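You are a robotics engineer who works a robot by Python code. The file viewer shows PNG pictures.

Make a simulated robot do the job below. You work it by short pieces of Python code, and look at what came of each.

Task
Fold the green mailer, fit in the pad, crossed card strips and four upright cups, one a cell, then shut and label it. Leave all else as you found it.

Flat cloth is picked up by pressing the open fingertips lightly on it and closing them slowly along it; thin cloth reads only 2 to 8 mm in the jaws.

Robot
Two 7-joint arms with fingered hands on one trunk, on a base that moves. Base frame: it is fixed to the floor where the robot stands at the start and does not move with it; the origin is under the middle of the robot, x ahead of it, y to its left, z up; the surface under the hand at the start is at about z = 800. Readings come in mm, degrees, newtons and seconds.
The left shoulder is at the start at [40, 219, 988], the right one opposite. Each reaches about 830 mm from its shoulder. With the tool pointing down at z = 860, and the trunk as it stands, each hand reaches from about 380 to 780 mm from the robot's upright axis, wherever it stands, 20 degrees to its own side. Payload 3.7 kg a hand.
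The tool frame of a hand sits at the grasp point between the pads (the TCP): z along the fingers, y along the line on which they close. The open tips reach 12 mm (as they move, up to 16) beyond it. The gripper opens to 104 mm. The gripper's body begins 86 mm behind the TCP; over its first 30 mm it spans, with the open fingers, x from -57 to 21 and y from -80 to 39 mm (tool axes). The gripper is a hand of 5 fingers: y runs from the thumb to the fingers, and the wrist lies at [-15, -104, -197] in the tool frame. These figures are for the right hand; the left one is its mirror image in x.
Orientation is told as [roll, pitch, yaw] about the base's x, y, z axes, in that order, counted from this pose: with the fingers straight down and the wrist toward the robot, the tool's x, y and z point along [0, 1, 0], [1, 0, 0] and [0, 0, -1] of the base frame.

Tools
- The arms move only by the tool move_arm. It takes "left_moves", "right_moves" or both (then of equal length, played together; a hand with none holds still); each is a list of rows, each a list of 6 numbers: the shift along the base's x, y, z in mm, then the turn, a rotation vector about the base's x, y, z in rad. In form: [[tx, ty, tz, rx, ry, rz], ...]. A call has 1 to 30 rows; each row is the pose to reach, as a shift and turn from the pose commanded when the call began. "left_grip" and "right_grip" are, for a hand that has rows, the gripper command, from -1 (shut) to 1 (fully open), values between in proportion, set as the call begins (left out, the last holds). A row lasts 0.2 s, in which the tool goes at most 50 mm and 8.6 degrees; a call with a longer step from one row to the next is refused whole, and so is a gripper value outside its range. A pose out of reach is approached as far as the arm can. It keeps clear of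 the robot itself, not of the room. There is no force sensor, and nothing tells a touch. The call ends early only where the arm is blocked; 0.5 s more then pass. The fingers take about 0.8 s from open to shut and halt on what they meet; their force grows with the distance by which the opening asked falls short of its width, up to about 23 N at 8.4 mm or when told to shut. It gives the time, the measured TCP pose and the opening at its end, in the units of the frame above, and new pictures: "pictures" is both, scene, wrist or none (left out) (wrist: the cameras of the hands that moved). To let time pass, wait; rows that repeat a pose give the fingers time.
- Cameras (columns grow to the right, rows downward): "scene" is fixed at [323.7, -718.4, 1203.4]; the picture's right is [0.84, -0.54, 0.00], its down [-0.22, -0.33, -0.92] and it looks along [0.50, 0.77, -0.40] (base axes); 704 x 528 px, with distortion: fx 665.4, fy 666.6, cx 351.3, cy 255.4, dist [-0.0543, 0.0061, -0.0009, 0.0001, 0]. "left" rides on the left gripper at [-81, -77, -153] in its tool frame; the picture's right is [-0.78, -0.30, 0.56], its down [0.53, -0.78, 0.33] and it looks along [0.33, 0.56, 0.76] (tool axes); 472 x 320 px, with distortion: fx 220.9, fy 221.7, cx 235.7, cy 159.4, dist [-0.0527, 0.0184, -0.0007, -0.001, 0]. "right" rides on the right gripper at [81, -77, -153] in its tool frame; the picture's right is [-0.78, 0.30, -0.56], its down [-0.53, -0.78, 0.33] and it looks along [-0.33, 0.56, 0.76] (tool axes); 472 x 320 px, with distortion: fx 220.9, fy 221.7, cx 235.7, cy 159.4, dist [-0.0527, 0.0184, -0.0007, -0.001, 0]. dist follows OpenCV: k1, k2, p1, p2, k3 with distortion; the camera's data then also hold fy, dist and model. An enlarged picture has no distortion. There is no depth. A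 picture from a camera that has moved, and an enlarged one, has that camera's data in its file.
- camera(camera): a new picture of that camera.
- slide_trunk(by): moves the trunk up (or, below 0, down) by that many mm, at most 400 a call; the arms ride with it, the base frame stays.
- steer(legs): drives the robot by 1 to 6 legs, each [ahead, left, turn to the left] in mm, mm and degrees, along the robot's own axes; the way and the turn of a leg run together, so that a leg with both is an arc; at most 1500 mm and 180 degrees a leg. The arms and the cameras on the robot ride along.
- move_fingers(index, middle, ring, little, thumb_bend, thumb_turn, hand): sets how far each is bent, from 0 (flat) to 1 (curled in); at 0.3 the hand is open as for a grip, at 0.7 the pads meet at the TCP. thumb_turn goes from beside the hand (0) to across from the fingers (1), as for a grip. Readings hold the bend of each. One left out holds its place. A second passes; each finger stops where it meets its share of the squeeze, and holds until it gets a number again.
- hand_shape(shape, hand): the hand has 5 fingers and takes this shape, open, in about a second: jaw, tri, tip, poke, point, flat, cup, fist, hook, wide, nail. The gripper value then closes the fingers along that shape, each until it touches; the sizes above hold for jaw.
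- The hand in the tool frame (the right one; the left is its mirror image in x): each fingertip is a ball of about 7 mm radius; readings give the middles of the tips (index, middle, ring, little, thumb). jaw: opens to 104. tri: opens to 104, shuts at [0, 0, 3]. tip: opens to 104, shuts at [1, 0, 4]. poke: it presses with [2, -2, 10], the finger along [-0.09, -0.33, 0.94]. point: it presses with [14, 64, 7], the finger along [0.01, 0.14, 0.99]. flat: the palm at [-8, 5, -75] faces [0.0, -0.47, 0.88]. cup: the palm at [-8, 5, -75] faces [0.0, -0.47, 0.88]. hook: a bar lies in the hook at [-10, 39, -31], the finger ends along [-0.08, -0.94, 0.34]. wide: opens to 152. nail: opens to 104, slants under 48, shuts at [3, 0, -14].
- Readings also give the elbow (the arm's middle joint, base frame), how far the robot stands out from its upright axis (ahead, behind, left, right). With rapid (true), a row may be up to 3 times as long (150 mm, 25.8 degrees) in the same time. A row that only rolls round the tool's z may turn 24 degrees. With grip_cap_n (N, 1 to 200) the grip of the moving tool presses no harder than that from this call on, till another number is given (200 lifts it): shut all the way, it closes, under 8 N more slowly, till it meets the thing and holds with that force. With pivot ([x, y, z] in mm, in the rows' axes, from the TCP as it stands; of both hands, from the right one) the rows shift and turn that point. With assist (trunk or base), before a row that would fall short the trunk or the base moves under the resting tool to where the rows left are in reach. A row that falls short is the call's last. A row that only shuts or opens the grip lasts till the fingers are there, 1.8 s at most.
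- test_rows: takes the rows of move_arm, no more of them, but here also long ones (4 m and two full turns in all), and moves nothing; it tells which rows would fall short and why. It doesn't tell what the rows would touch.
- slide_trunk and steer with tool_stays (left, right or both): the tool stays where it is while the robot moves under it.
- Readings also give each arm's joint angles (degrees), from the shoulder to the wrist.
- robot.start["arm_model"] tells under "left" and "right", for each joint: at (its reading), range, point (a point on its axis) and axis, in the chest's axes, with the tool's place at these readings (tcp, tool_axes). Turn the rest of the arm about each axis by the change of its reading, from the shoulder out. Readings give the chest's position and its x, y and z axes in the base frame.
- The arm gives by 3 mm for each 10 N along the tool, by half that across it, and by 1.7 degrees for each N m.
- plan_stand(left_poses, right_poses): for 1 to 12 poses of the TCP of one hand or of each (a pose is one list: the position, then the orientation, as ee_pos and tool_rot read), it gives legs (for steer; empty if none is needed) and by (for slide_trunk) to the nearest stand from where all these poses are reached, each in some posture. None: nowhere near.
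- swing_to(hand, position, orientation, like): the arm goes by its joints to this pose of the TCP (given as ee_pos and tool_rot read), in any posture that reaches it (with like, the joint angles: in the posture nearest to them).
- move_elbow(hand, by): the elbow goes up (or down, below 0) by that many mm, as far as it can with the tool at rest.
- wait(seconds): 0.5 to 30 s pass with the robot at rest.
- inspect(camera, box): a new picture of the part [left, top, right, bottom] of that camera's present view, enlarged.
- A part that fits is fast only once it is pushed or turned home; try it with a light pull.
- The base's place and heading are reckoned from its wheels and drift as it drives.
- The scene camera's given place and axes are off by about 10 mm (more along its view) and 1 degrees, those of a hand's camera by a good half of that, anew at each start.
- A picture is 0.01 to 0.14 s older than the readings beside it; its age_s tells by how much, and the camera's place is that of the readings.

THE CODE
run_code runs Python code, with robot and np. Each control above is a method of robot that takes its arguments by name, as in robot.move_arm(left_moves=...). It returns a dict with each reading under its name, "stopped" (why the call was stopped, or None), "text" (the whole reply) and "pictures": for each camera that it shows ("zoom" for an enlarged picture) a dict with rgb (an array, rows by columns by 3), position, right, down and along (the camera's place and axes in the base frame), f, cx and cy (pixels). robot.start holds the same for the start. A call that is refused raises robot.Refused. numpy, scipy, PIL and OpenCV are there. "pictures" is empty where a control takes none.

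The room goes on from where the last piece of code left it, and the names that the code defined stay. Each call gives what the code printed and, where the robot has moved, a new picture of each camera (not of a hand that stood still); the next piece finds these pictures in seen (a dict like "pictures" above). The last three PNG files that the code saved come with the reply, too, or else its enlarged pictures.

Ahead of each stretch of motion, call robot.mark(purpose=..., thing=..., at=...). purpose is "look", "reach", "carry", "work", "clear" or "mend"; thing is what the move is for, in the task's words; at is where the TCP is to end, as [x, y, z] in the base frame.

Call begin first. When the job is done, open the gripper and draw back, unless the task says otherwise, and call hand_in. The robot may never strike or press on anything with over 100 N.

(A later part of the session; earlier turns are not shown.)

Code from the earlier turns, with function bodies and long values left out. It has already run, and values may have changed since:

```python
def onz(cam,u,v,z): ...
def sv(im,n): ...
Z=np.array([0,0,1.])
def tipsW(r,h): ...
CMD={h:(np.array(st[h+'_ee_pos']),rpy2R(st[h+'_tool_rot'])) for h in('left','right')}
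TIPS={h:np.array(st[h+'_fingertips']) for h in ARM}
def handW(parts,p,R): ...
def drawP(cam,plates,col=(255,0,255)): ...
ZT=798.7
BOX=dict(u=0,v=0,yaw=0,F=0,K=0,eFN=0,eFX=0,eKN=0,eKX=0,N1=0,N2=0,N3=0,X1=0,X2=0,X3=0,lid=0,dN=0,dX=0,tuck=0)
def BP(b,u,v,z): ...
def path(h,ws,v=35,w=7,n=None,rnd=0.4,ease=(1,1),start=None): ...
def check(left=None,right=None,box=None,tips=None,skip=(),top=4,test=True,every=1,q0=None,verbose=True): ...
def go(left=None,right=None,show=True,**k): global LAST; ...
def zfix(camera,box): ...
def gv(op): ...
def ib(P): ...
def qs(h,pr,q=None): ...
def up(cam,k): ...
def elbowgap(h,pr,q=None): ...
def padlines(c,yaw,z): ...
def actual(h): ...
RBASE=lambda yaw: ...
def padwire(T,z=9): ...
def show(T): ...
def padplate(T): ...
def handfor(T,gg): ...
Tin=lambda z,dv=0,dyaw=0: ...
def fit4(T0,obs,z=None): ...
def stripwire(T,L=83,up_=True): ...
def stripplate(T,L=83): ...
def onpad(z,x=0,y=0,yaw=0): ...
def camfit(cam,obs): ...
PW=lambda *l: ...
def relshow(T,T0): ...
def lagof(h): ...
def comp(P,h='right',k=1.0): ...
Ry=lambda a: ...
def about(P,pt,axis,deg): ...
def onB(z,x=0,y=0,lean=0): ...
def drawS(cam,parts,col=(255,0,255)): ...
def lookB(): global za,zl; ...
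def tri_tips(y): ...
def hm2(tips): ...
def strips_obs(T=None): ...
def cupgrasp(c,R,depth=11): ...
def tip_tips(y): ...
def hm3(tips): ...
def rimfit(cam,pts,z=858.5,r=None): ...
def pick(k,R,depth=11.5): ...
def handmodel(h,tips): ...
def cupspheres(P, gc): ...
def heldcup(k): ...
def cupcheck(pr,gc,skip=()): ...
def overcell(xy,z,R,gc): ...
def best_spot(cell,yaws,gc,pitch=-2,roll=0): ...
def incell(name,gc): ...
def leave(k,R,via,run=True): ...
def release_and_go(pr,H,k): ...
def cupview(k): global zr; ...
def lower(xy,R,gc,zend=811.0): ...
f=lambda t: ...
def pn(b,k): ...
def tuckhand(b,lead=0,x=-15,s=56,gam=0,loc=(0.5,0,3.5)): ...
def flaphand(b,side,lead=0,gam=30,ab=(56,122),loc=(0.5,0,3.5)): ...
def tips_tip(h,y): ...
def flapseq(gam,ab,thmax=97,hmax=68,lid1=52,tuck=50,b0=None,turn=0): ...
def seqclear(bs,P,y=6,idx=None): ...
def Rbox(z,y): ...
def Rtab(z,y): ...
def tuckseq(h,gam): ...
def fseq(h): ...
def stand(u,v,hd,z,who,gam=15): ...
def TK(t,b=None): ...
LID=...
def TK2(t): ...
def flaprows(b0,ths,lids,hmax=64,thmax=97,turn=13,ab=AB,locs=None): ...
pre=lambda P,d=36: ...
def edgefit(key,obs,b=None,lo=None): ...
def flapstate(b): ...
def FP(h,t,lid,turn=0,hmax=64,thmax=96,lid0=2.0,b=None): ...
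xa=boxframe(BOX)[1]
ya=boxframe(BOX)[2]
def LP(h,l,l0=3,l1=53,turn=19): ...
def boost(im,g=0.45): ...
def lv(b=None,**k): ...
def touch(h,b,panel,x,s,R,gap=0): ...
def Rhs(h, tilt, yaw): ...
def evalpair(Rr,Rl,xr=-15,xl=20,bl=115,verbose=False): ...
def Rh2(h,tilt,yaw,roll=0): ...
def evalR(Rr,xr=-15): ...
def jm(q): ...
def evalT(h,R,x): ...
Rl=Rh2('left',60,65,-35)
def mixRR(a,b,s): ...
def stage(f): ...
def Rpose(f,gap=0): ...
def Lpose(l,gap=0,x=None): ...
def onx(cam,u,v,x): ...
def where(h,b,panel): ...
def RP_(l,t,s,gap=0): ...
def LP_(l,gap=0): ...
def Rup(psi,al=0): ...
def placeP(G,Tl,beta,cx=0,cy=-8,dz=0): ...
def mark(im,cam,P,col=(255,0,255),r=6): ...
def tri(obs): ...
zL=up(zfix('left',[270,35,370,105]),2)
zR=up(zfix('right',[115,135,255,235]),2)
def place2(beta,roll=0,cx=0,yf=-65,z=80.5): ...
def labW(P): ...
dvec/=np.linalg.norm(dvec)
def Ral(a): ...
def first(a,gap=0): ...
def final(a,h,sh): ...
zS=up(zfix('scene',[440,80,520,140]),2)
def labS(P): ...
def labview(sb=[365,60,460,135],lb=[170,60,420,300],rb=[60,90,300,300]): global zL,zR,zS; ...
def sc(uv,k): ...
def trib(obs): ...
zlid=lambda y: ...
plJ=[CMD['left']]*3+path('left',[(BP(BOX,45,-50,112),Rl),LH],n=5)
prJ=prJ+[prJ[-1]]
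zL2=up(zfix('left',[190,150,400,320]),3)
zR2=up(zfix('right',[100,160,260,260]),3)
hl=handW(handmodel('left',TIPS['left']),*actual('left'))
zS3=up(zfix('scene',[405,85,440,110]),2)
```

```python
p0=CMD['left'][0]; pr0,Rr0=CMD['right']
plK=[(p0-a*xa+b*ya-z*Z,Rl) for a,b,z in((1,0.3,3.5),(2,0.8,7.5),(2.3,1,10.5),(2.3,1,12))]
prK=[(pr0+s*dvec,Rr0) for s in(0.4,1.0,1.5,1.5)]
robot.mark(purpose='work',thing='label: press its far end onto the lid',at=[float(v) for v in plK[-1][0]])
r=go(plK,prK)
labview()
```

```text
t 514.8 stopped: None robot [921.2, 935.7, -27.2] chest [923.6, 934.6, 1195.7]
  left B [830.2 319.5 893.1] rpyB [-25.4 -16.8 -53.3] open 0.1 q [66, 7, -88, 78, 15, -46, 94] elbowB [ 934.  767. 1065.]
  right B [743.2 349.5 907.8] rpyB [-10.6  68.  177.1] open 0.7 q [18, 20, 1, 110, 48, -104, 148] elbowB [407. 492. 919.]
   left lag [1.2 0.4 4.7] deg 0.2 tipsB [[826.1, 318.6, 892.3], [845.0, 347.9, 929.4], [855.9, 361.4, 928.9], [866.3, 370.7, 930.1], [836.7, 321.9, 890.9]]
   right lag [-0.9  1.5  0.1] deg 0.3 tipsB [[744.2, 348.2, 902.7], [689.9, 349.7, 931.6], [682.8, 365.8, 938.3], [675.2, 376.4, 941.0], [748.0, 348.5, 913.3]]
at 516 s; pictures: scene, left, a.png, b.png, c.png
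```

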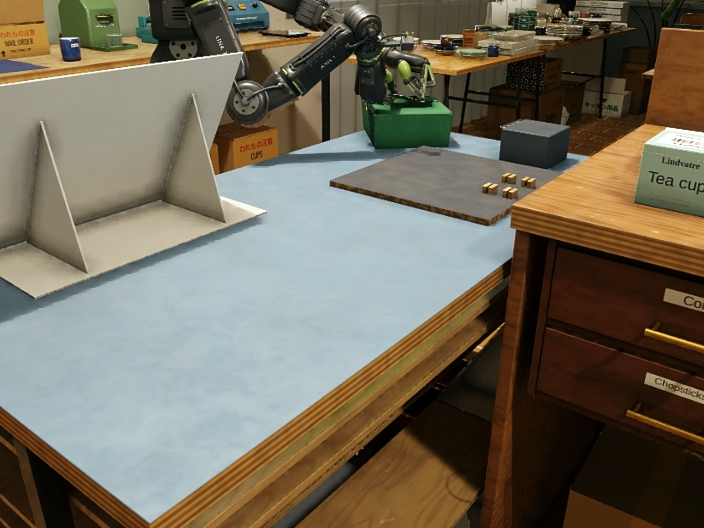

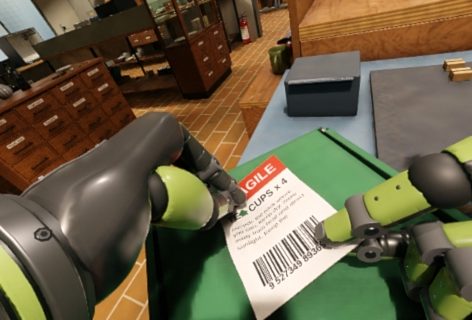

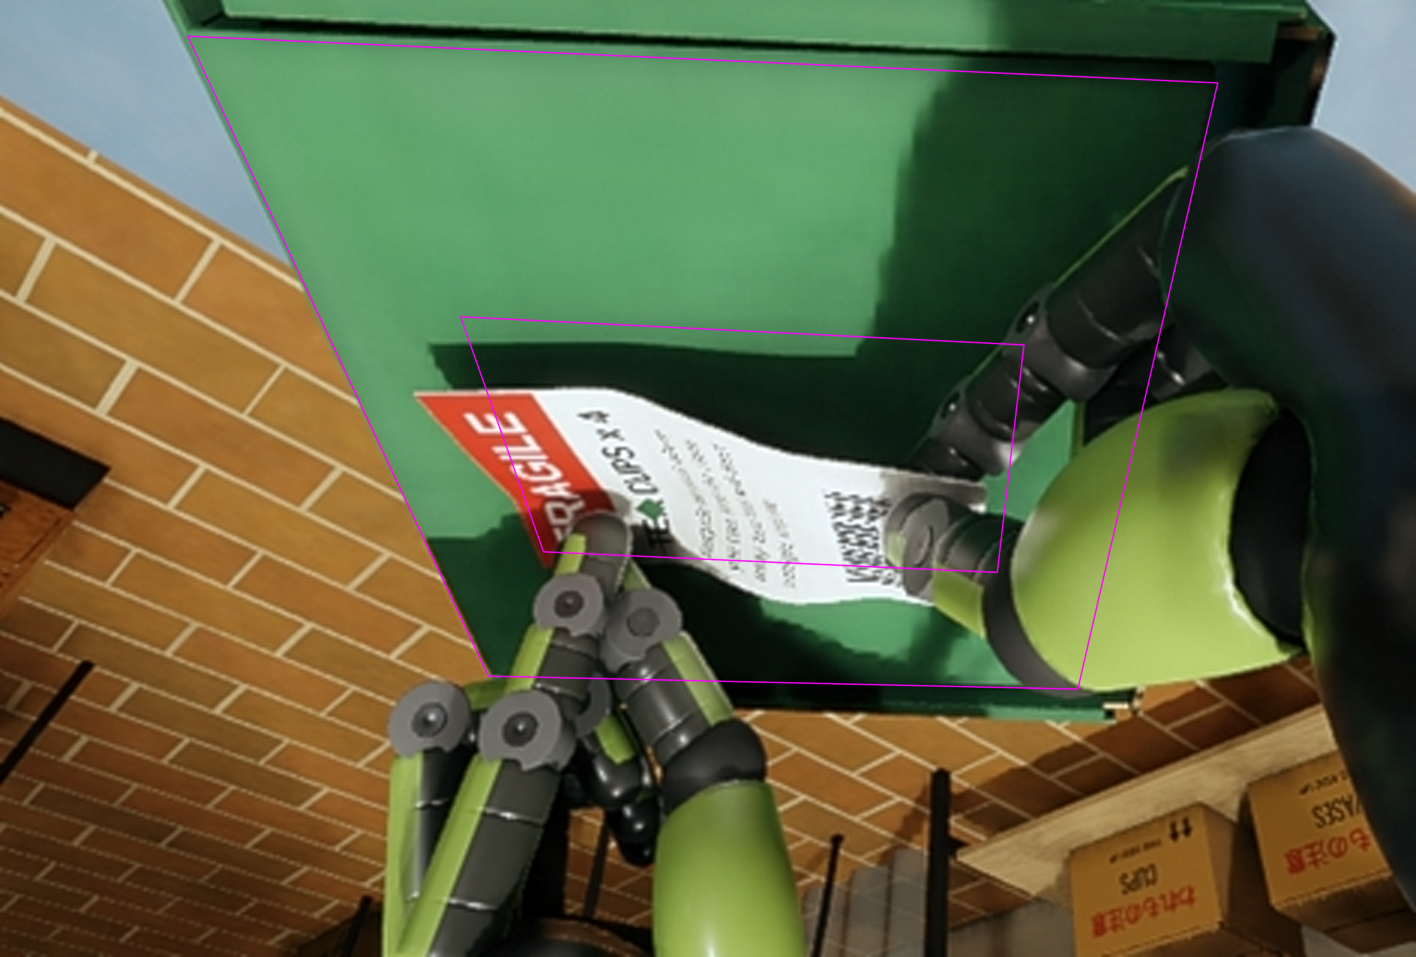

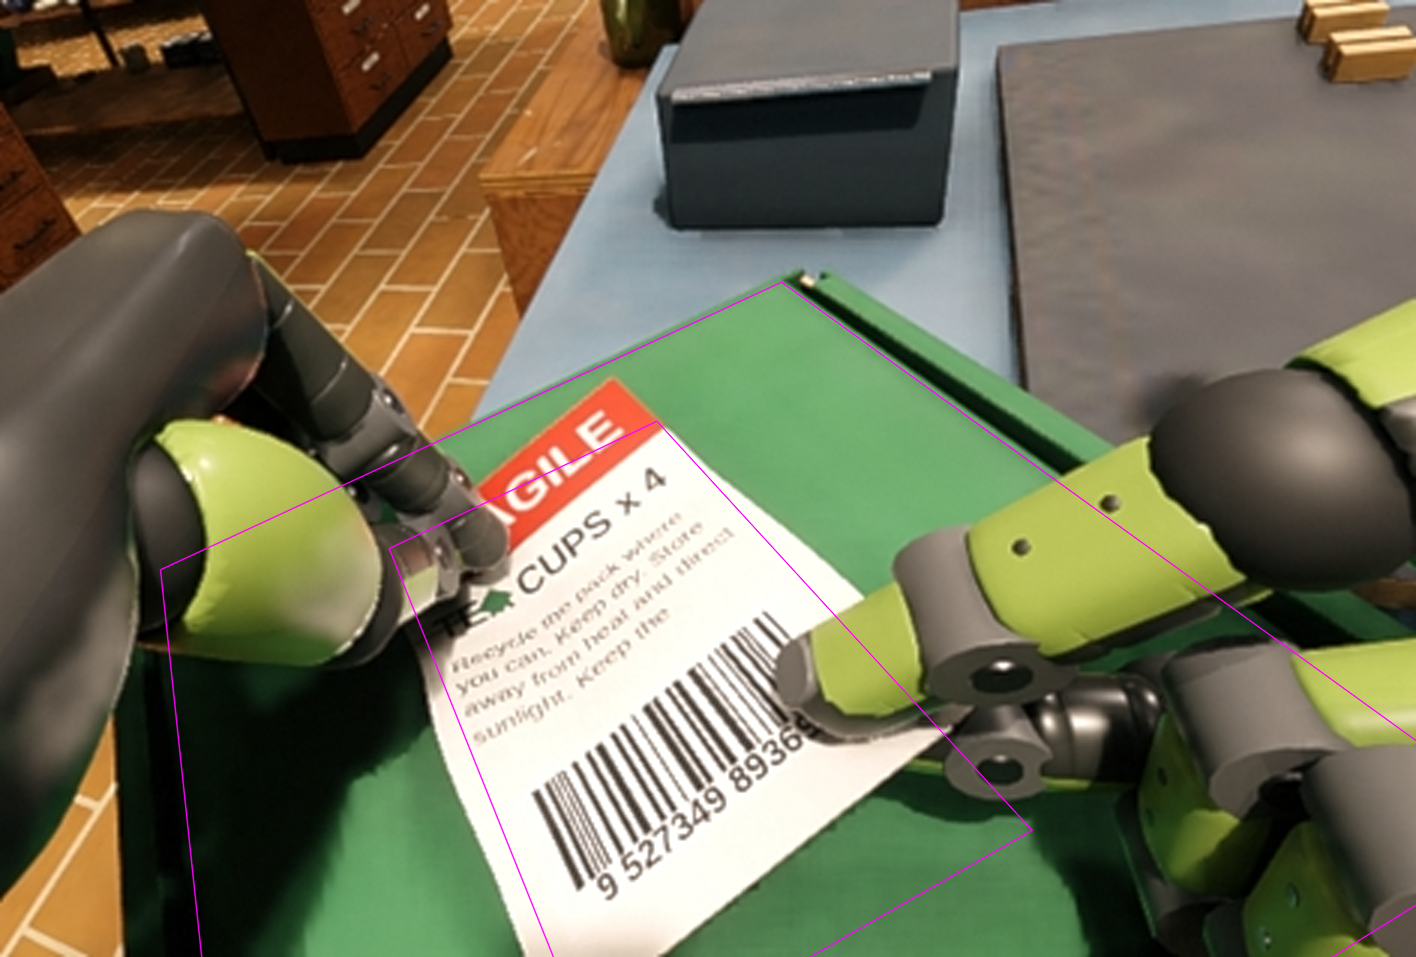

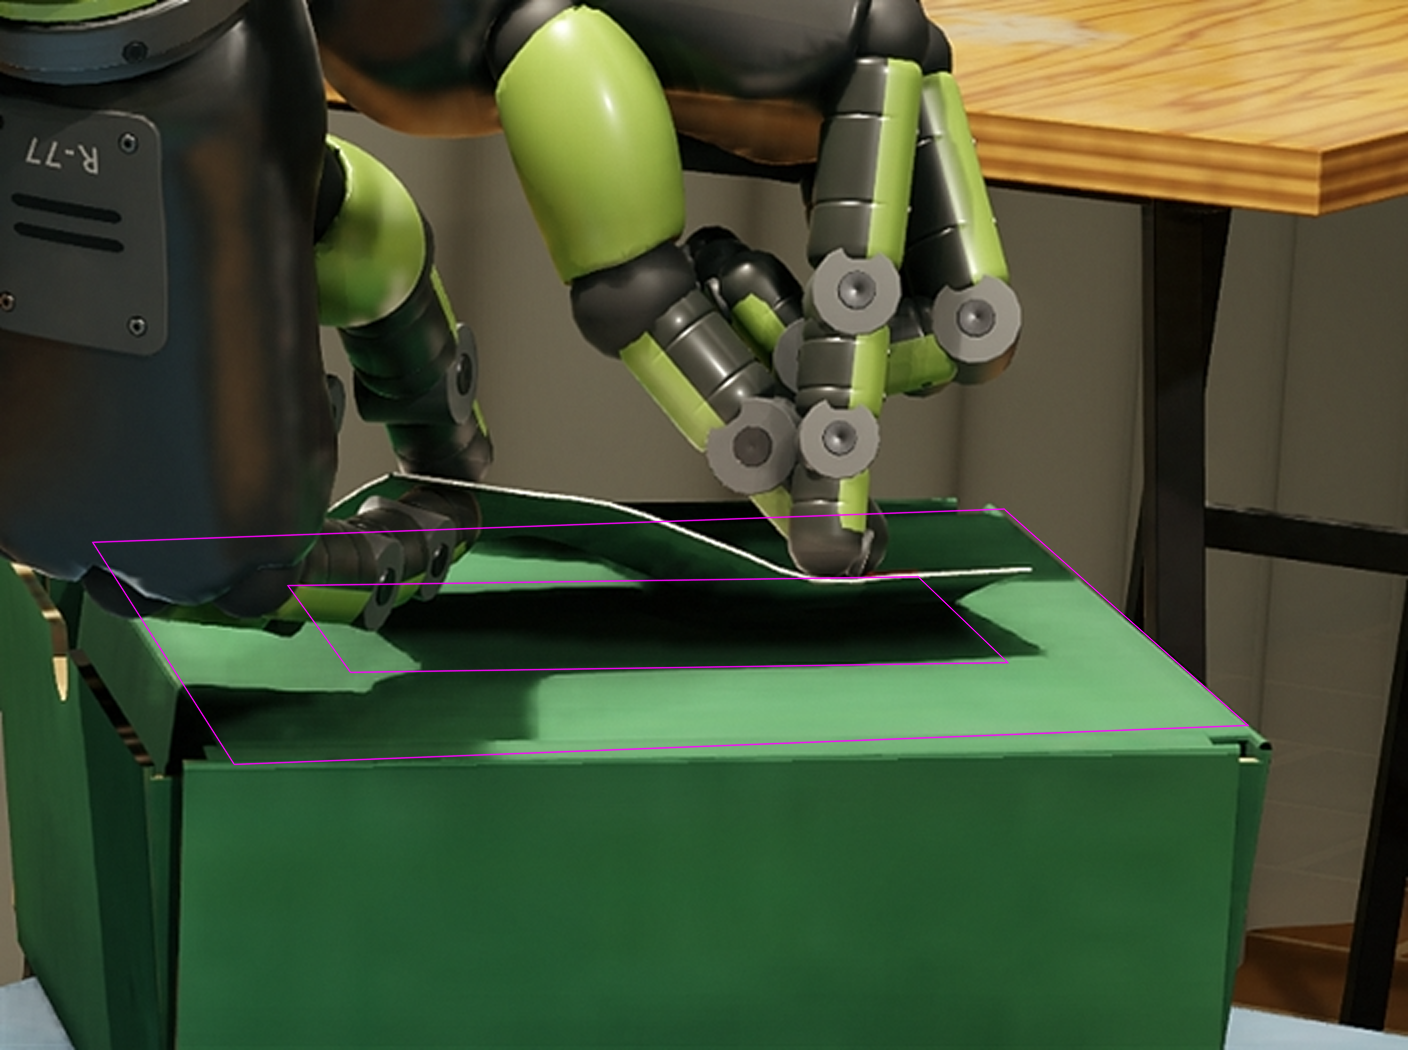

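```python
pr0,Rr0=CMD['right']; bk=-0.55*xa+0.835*ya
Rend=Rh2('right',30,35,20)
ws=[(pr0+14*bk,Rr0),(pr0+34*bk+4*Z,Rr0),(BP(BOX,-95,100,150),mixRR(Rr0,Rend,0.25)),(BP(BOX,-175,110,195),mixRR(Rr0,Rend,0.6))]
prL1=[(pr0+s*bk+z*Z,Rr0) for s,z in((4,0),(12,0.3),(22,1.5),(33,5))]
prL2=path('right',ws[2:],start=prL1[-1],ease=(0,1),v=30)
_=check(None,prL1,BOX,tips=dict(right=tips_tip('right',14)),top=4,test=False)
_=check(None,prL1+prL2,BOX,tips=dict(right=tips_tip('right',14)),top=4)
qs('right',prL2); print(elbowgap('right',prL1+prL2))
print('far edge kink',[ib(onz(zR,*sc((510,497),3),ZT+z)).tolist() for z in(80,83,86)])
```

```text
4 rows; closest: [(3.0, 'r:middle', 'lid', 0), (5.3, 'r:middle', 'tuck', 1), (5.7, 'r:index', 'lid', 0), (5.9, 'r:middle', 'F', 2)]
  arm: [(55.3, 'l:thumb', 'r:thumb_tip', 0), (58.6, 'l:thumb', 'r:thumb', 0), (83.7, 'l:cam', 'r:thumb', 3)]
   right q [14, 22, 5, 114, 51, -106, 147] elbow [386. 498. 916.]
11 rows; closest: [(3.0, 'r:middle', 'lid', 0), (5.3, 'r:middle', 'tuck', 1), (5.7, 'r:index', 'lid', 0), (5.9, 'r:middle', 'F', 2)]
  arm: [(55.3, 'l:thumb', 'r:thumb_tip', 0), (58.6, 'l:thumb', 'r:thumb', 0), (83.7, 'l:cam', 'r:thumb', 3)]
   right q [-3, 39, 26, 135, 48, -99, 123] elbow [263. 497. 955.]
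   ['every row is in reach']
[11, 25, 7, 120, 51, -107, 145] [-60.   75.5 127.8] 340.0 0
[9, 29, 9, 125, 51, -107, 143] [-81.5  89.8 141.3] 317.0 0
[6, 32, 13, 129, 51, -106, 139] [-104.1   99.3  154.9] 299.0 0
[3, 35, 16, 132, 50, -104, 135] [-127.  104.  168.] 287.0 0
[0, 37, 20, 133, 49, -102, 130] [-149.8  106.9  180.8] 279.0 0
[-2, 39, 24, 135, 49, -100, 125] [-167.   109.   190.5] 274.0 0
[-3, 39, 25, 135, 48, -99, 123] [-175.  110.  195.] 272.0 0
[(193, 918), (188, 917), (182, 916), (177, 915), (157, 919), (139, 925), (124, 932), (112, 940), (105, 947), (102, 952), (101, 954)]
far edge kink [[17.2, -68.1, 80.3], [13.5, -66.1, 83.3], [9.9, -64.1, 86.3]]
at 518 s; pictures: scene
```

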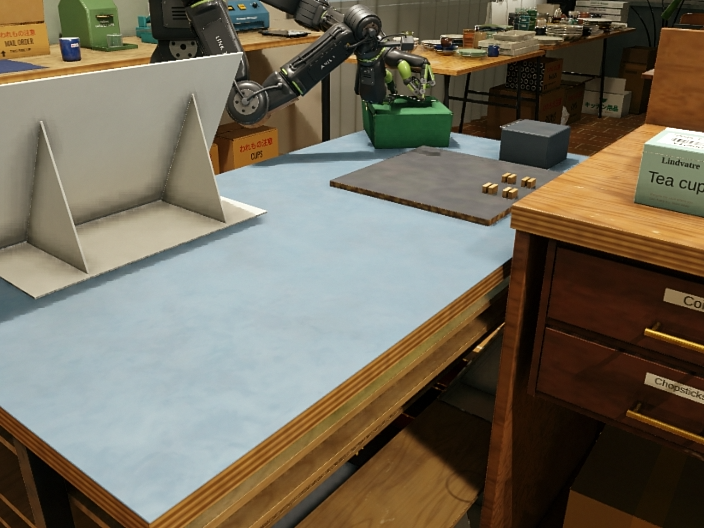

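```python
robot.mark(purpose='clear',thing='label',at=[float(v) for v in prL1[-1][0]])
r=go(None,[CMD['right']],right_grip=gv(14),show=False)
r=go(None,prL1)
labview()
```

```text
t 521.4 stopped: None robot [921.1, 935.7, -27.2] chest [923.3, 934.2, 1195.4]
  right B [711.  357.8 914.6] rpyB [-10.6  68.  177.1] open 15.1 q [14, 23, 4, 116, 52, -105, 149] elbowB [380. 497. 916.]
   right lag [-1.1  1.9  1.9] deg 0.3 tipsB [[708.9, 358.6, 900.1], [668.1, 360.2, 936.3], [659.4, 374.8, 942.9], [653.3, 384.8, 947.5], [718.7, 357.6, 928.0]]
at 522 s; pictures: scene, right, a.png, b.png, c.png
```

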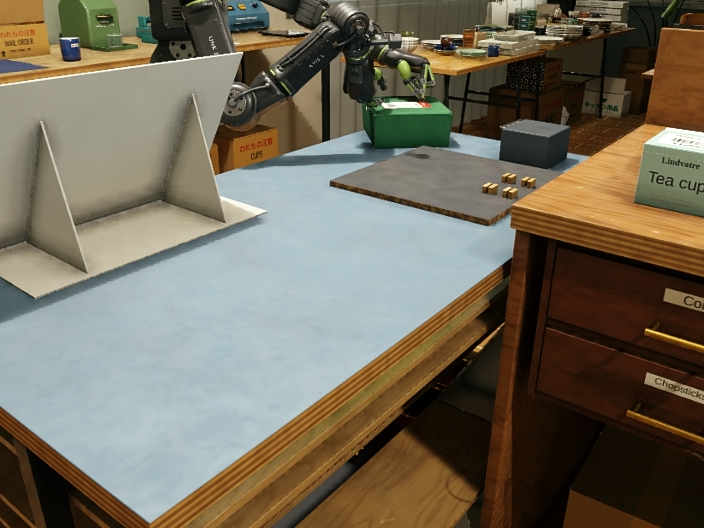

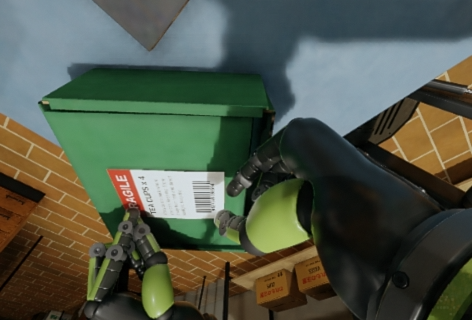

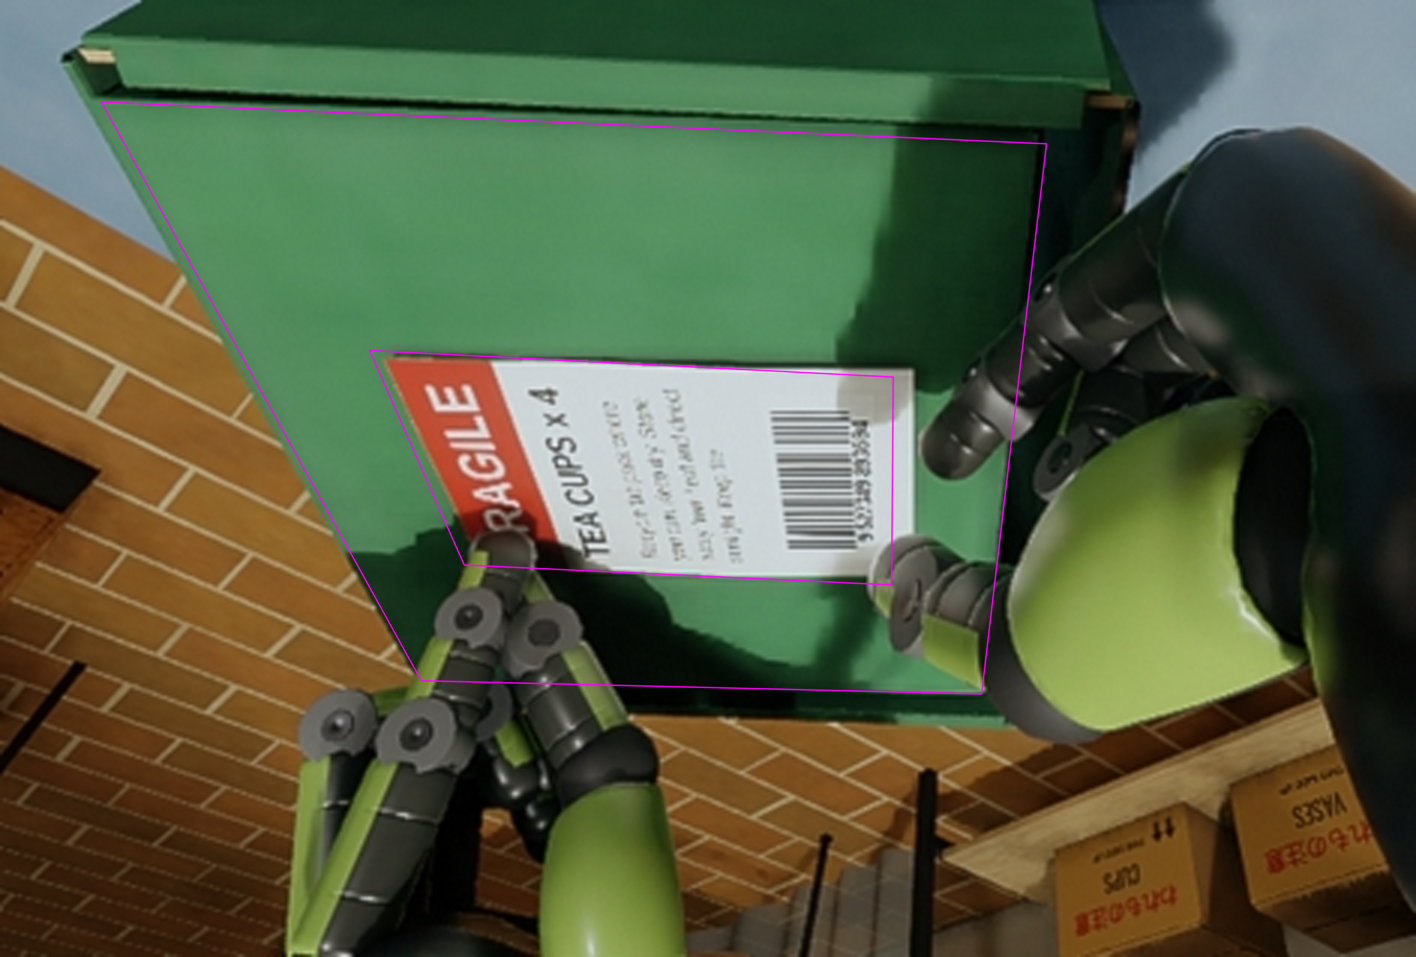

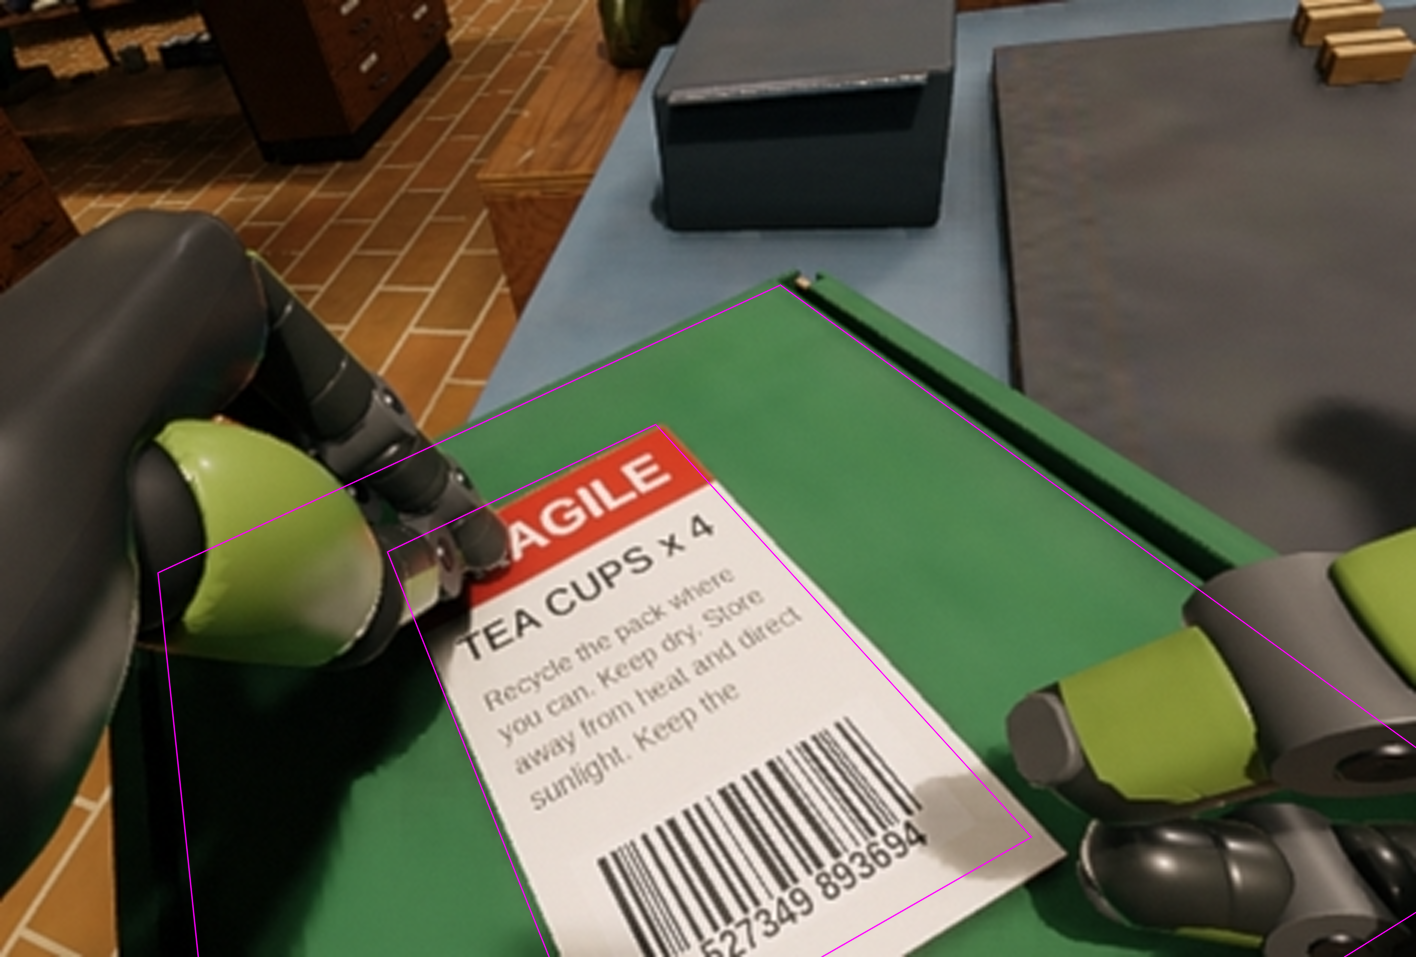

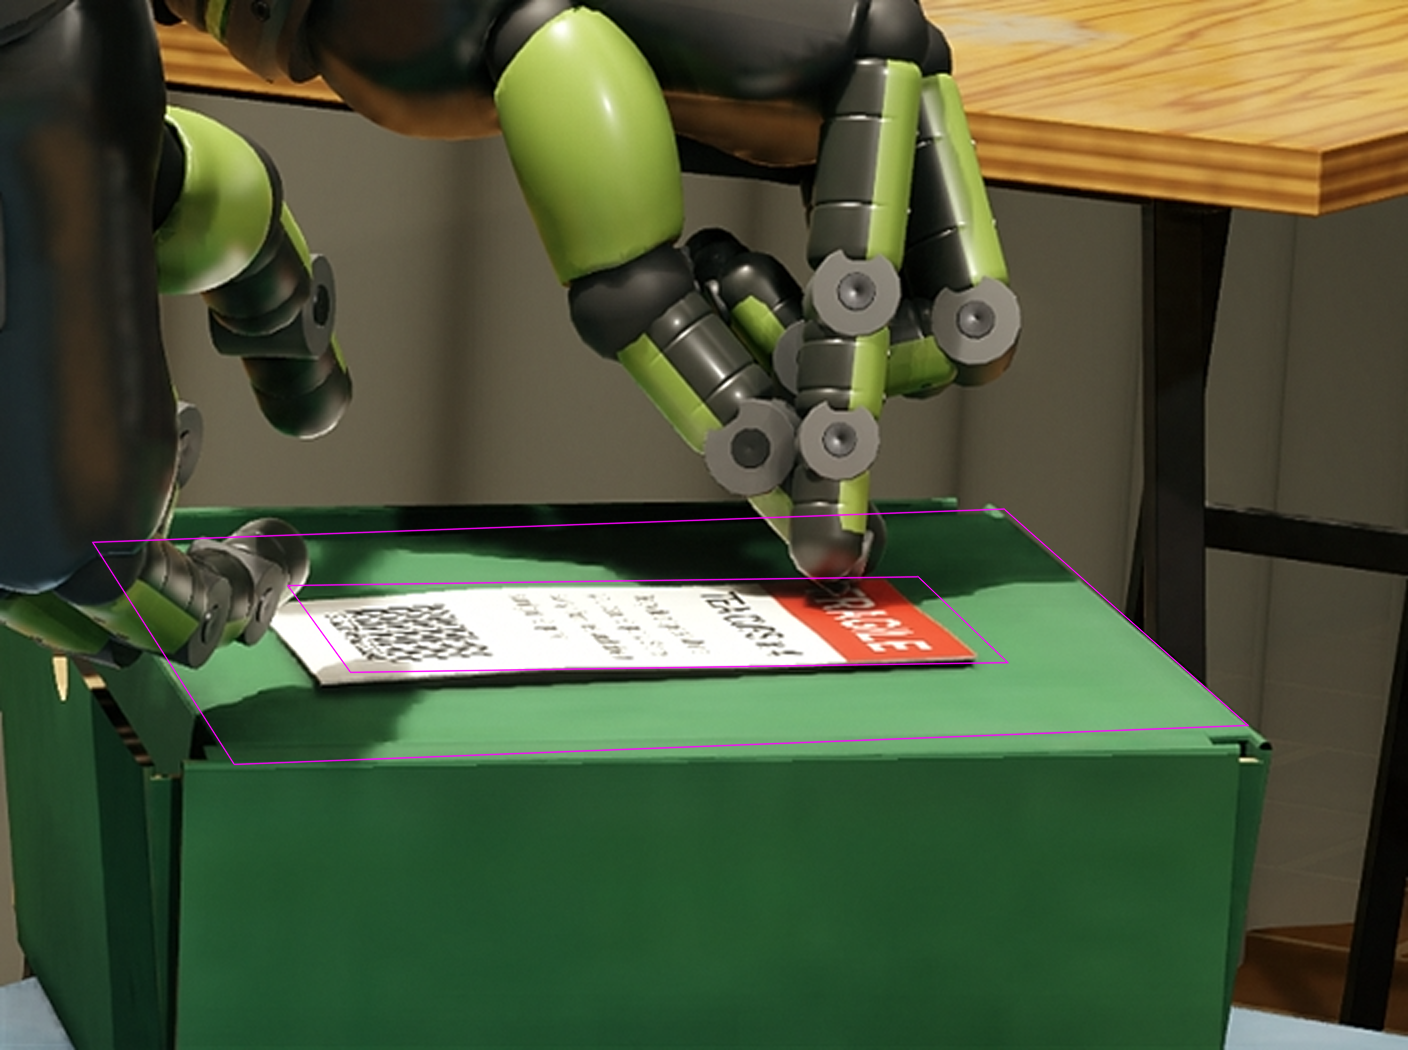

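```python
zS3=up(zfix('scene',[378,92,434,118]),2); sv(zS3['rgb'],'a.png')
zR3=up(zfix('right',[100,160,235,235]),3); sv(zR3['rgb'],'b.png')
zL3=up(zfix('left',[195,160,275,235]),3); sv(zL3['rgb'],'c.png')
for nm,uv in (('far-',(384,358)),('near-',(913,369)),('near+',(914,580))): print(nm,ib(onz(zR,*sc(uv,3),ZT+78.5)))
print(LAST['left_ee_pos'],CMD['left'][0],LAST['chest position'])
```

```text
far- [-34.7 -63.4  78.8]
near- [-39.5  53.3  78.8]
near+ [37.2 55.1 78.8]
[1359.7, 539.1, 892.1] [1360.8943216   539.88217927  888.4       ] [923.3, 934.2, 1195.4]
at 526 s; pictures: a.png, b.png, c.png
```

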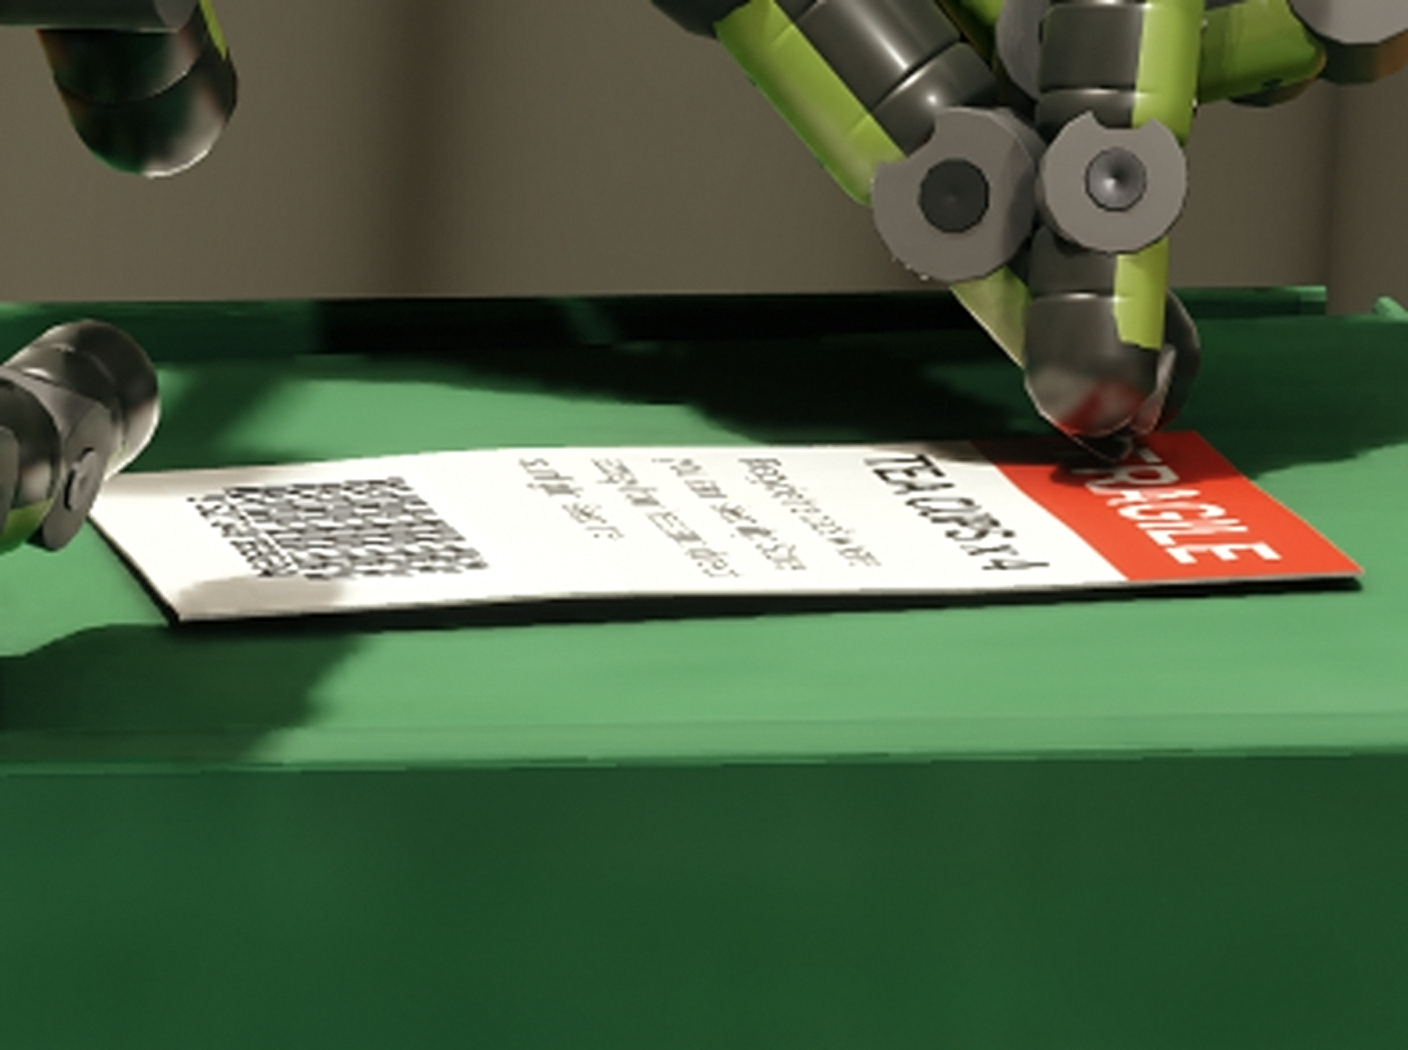

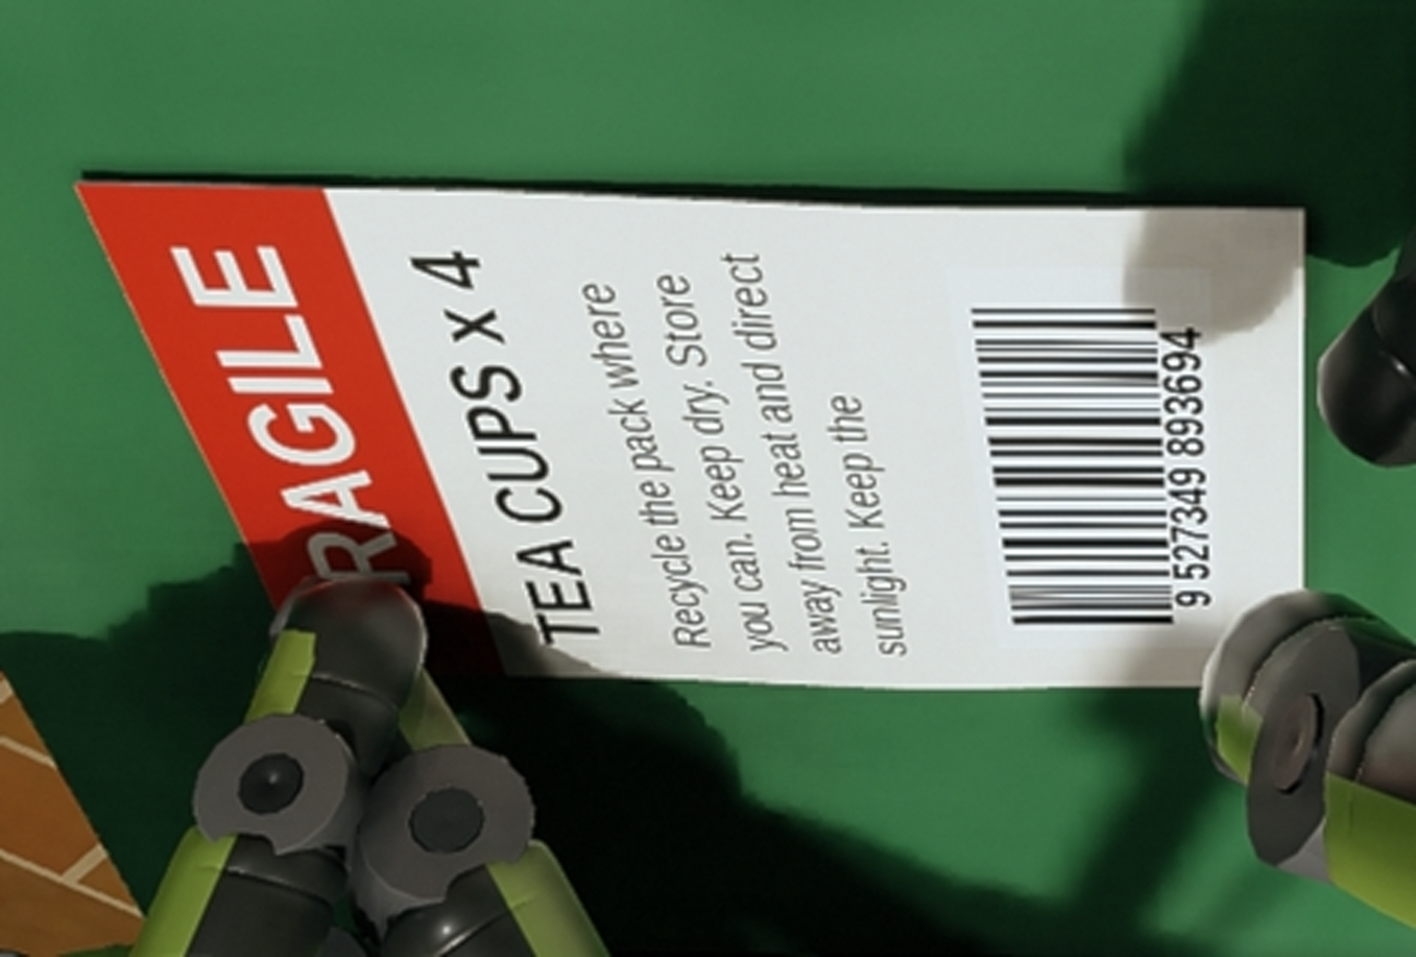

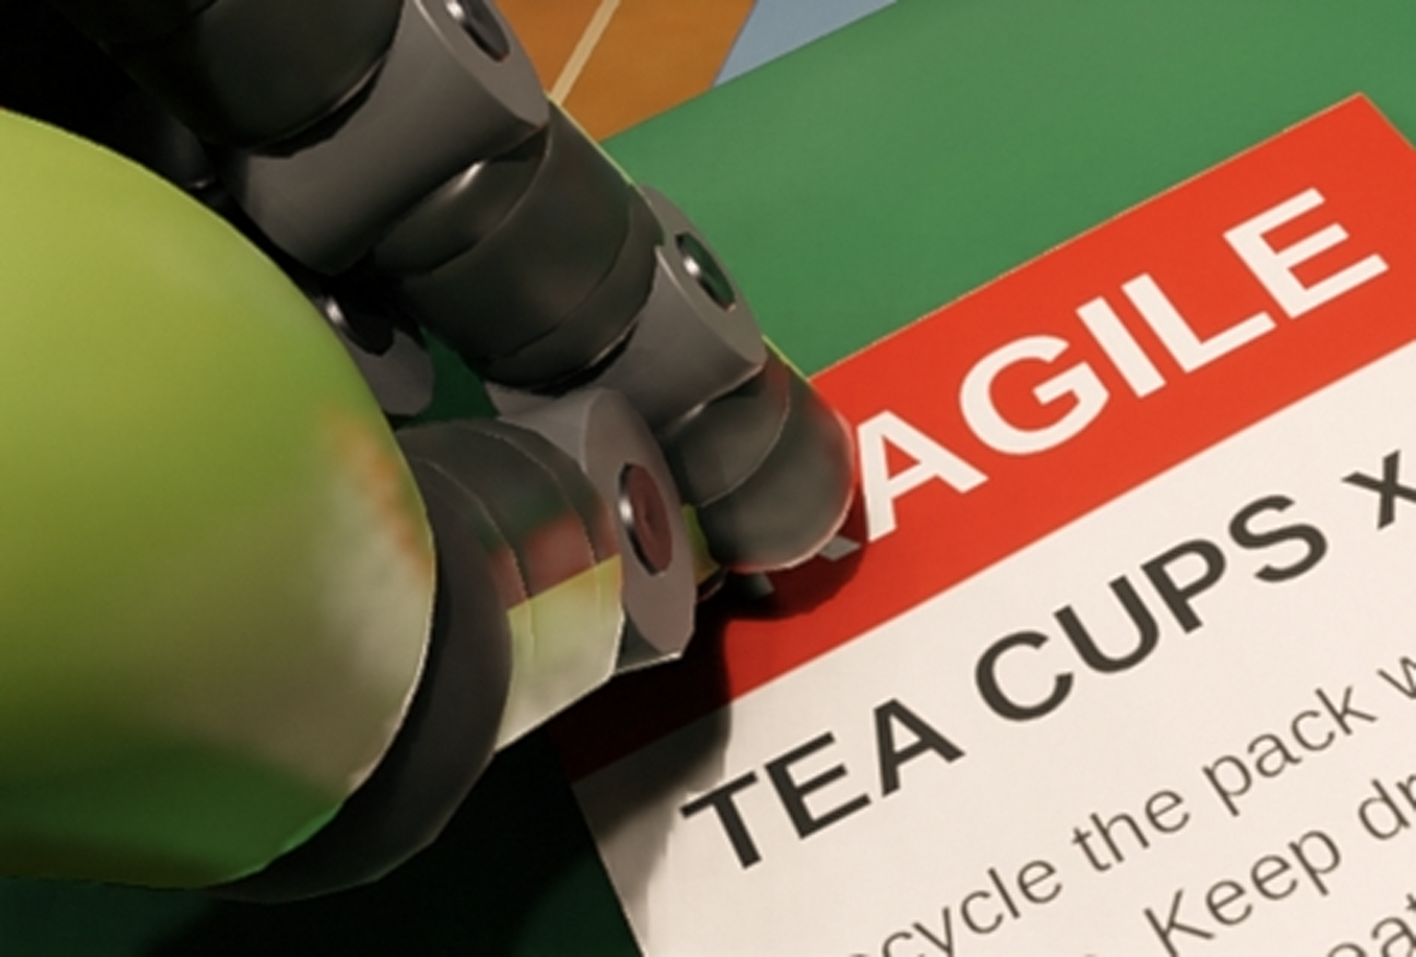

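```python
zc=lambda y:93.5-0.02*(y+50)
x0,y0,_=ib(CMD['left'][0]); pts=[(x0,y0),(-22,-40),(-22,-2),(16,-2),(16,37),(-22,37)]
def LP2(x,y,dz): return (BP(BOX,x,y,zc(y)+dz)-0.3*Z,Rl)
plM=[LP2(x0,y0,-7.5),LP2(x0,y0,-8.5)]
for (xa_,ya_),(xb,yb) in zip(pts,pts[1:]):
    plM+=[LP2(xa_,ya_,5),LP2(xa_+0.65*(xb-xa_),ya_+0.65*(yb-ya_),8),LP2(xb,yb,3),LP2(xb,yb,-7),LP2(xb,yb,-8.5)]
plM+=[LP2(*pts[-1],4),LP2(pts[-1][0]+8,pts[-1][1]+4,18),LP2(pts[-1][0]+14,pts[-1][1]+7,26)]
prM=path('right',[(BP(BOX,-75,88,134),mixRR(Rr0,Rend,0.12)),(BP(BOX,-135,100,168),mixRR(Rr0,Rend,0.35))],v=26)
print(len(plM),len(prM),ib(CMD['left'][0]),ib(plM[0][0]))
_=check(plM,prM+[prM[-1]]*(30-len(prM)),BOX,top=6,skip=[(k,'lid') for k in('index_tip','thumb_tip','thumb','index')])
```

```text
30 6 [ 21.7 -46.   90. ] [ 21.7 -46.   85.6]
30 rows; closest: [(11.4, 'r:middle', 'F', 0), (14.6, 'r:index', 'F', 0), (16.0, 'r:index', 'N2', 0), (16.8, 'r:index', 'N3', 0), (16.9, 'l:ring', 'lid', 1), (18.1, 'l:little', 'lid', 1)]
  arm: [(80.2, 'l:cam', 'r:thumb', 0), (90.3, 'l:cam', 'r:thumb_tip', 0), (121.0, 'l:thumb', 'r:thumb_tip', 28)]
   left q [63, 6, -88, 96, 10, -63, 99] elbow [ 926.  766. 1053.]
   right q [4, 36, 17, 129, 53, -104, 135] elbow [296. 484. 945.]
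   ['every row is in reach']
at 528 s; pictures: scene
```

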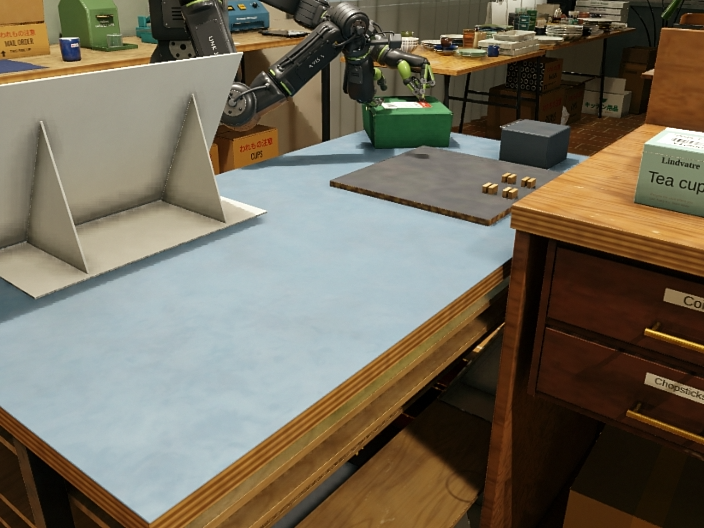

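```python
robot.mark(purpose='work',thing='label: press it onto the lid',at=[float(v) for v in plM[6][0]])
r=go(plM[:7],prM)
zS3=up(zfix('scene',[378,92,434,118]),2); sv(zS3['rgb'],'a.png')
zR3=up(zfix('right',[80,140,280,290]),3); sv(zR3['rgb'],'b.png')
zS4=up(zfix('scene',[355,70,465,155]),2); sv(drawP(zS4,LID(BOX))['rgb'],'c.png')
print(ib(actual('left')[0]))
```

```text
t 530.7 stopped: None robot [921.1, 935.8, -27.2] chest [921.7, 934.8, 1194.4]
  left B [791.5 293.8 891.5] rpyB [-25.4 -17.2 -53.3] open 0.1 q [65, -1, -88, 72, 14, -46, 95] elbowB [ 900.  735. 1061.]
  right B [614.  320.4 966.5] rpyB [  34.    56.4 -137.4] open 15.1 q [2, 43, 15, 129, 57, -99, 140] elbowB [272. 474. 968.]
   left lag [-1.5  0.   8.6] deg 0.6 tipsB [[787.7, 292.0, 890.0], [806.1, 322.3, 927.7], [817.0, 335.8, 927.2], [827.4, 345.1, 928.4], [797.5, 295.1, 890.4]]
   right lag [-0.8  1.4  0.1] deg 0.2 tipsB [[611.3, 315.3, 953.0], [571.9, 327.6, 988.7], [561.9, 342.9, 989.8], [555.1, 353.4, 990.6], [622.2, 326.1, 978.3]]
[-23.1 -38.9  93.1]
at 533 s; pictures: scene, right, left, a.png, b.png, c.png
```

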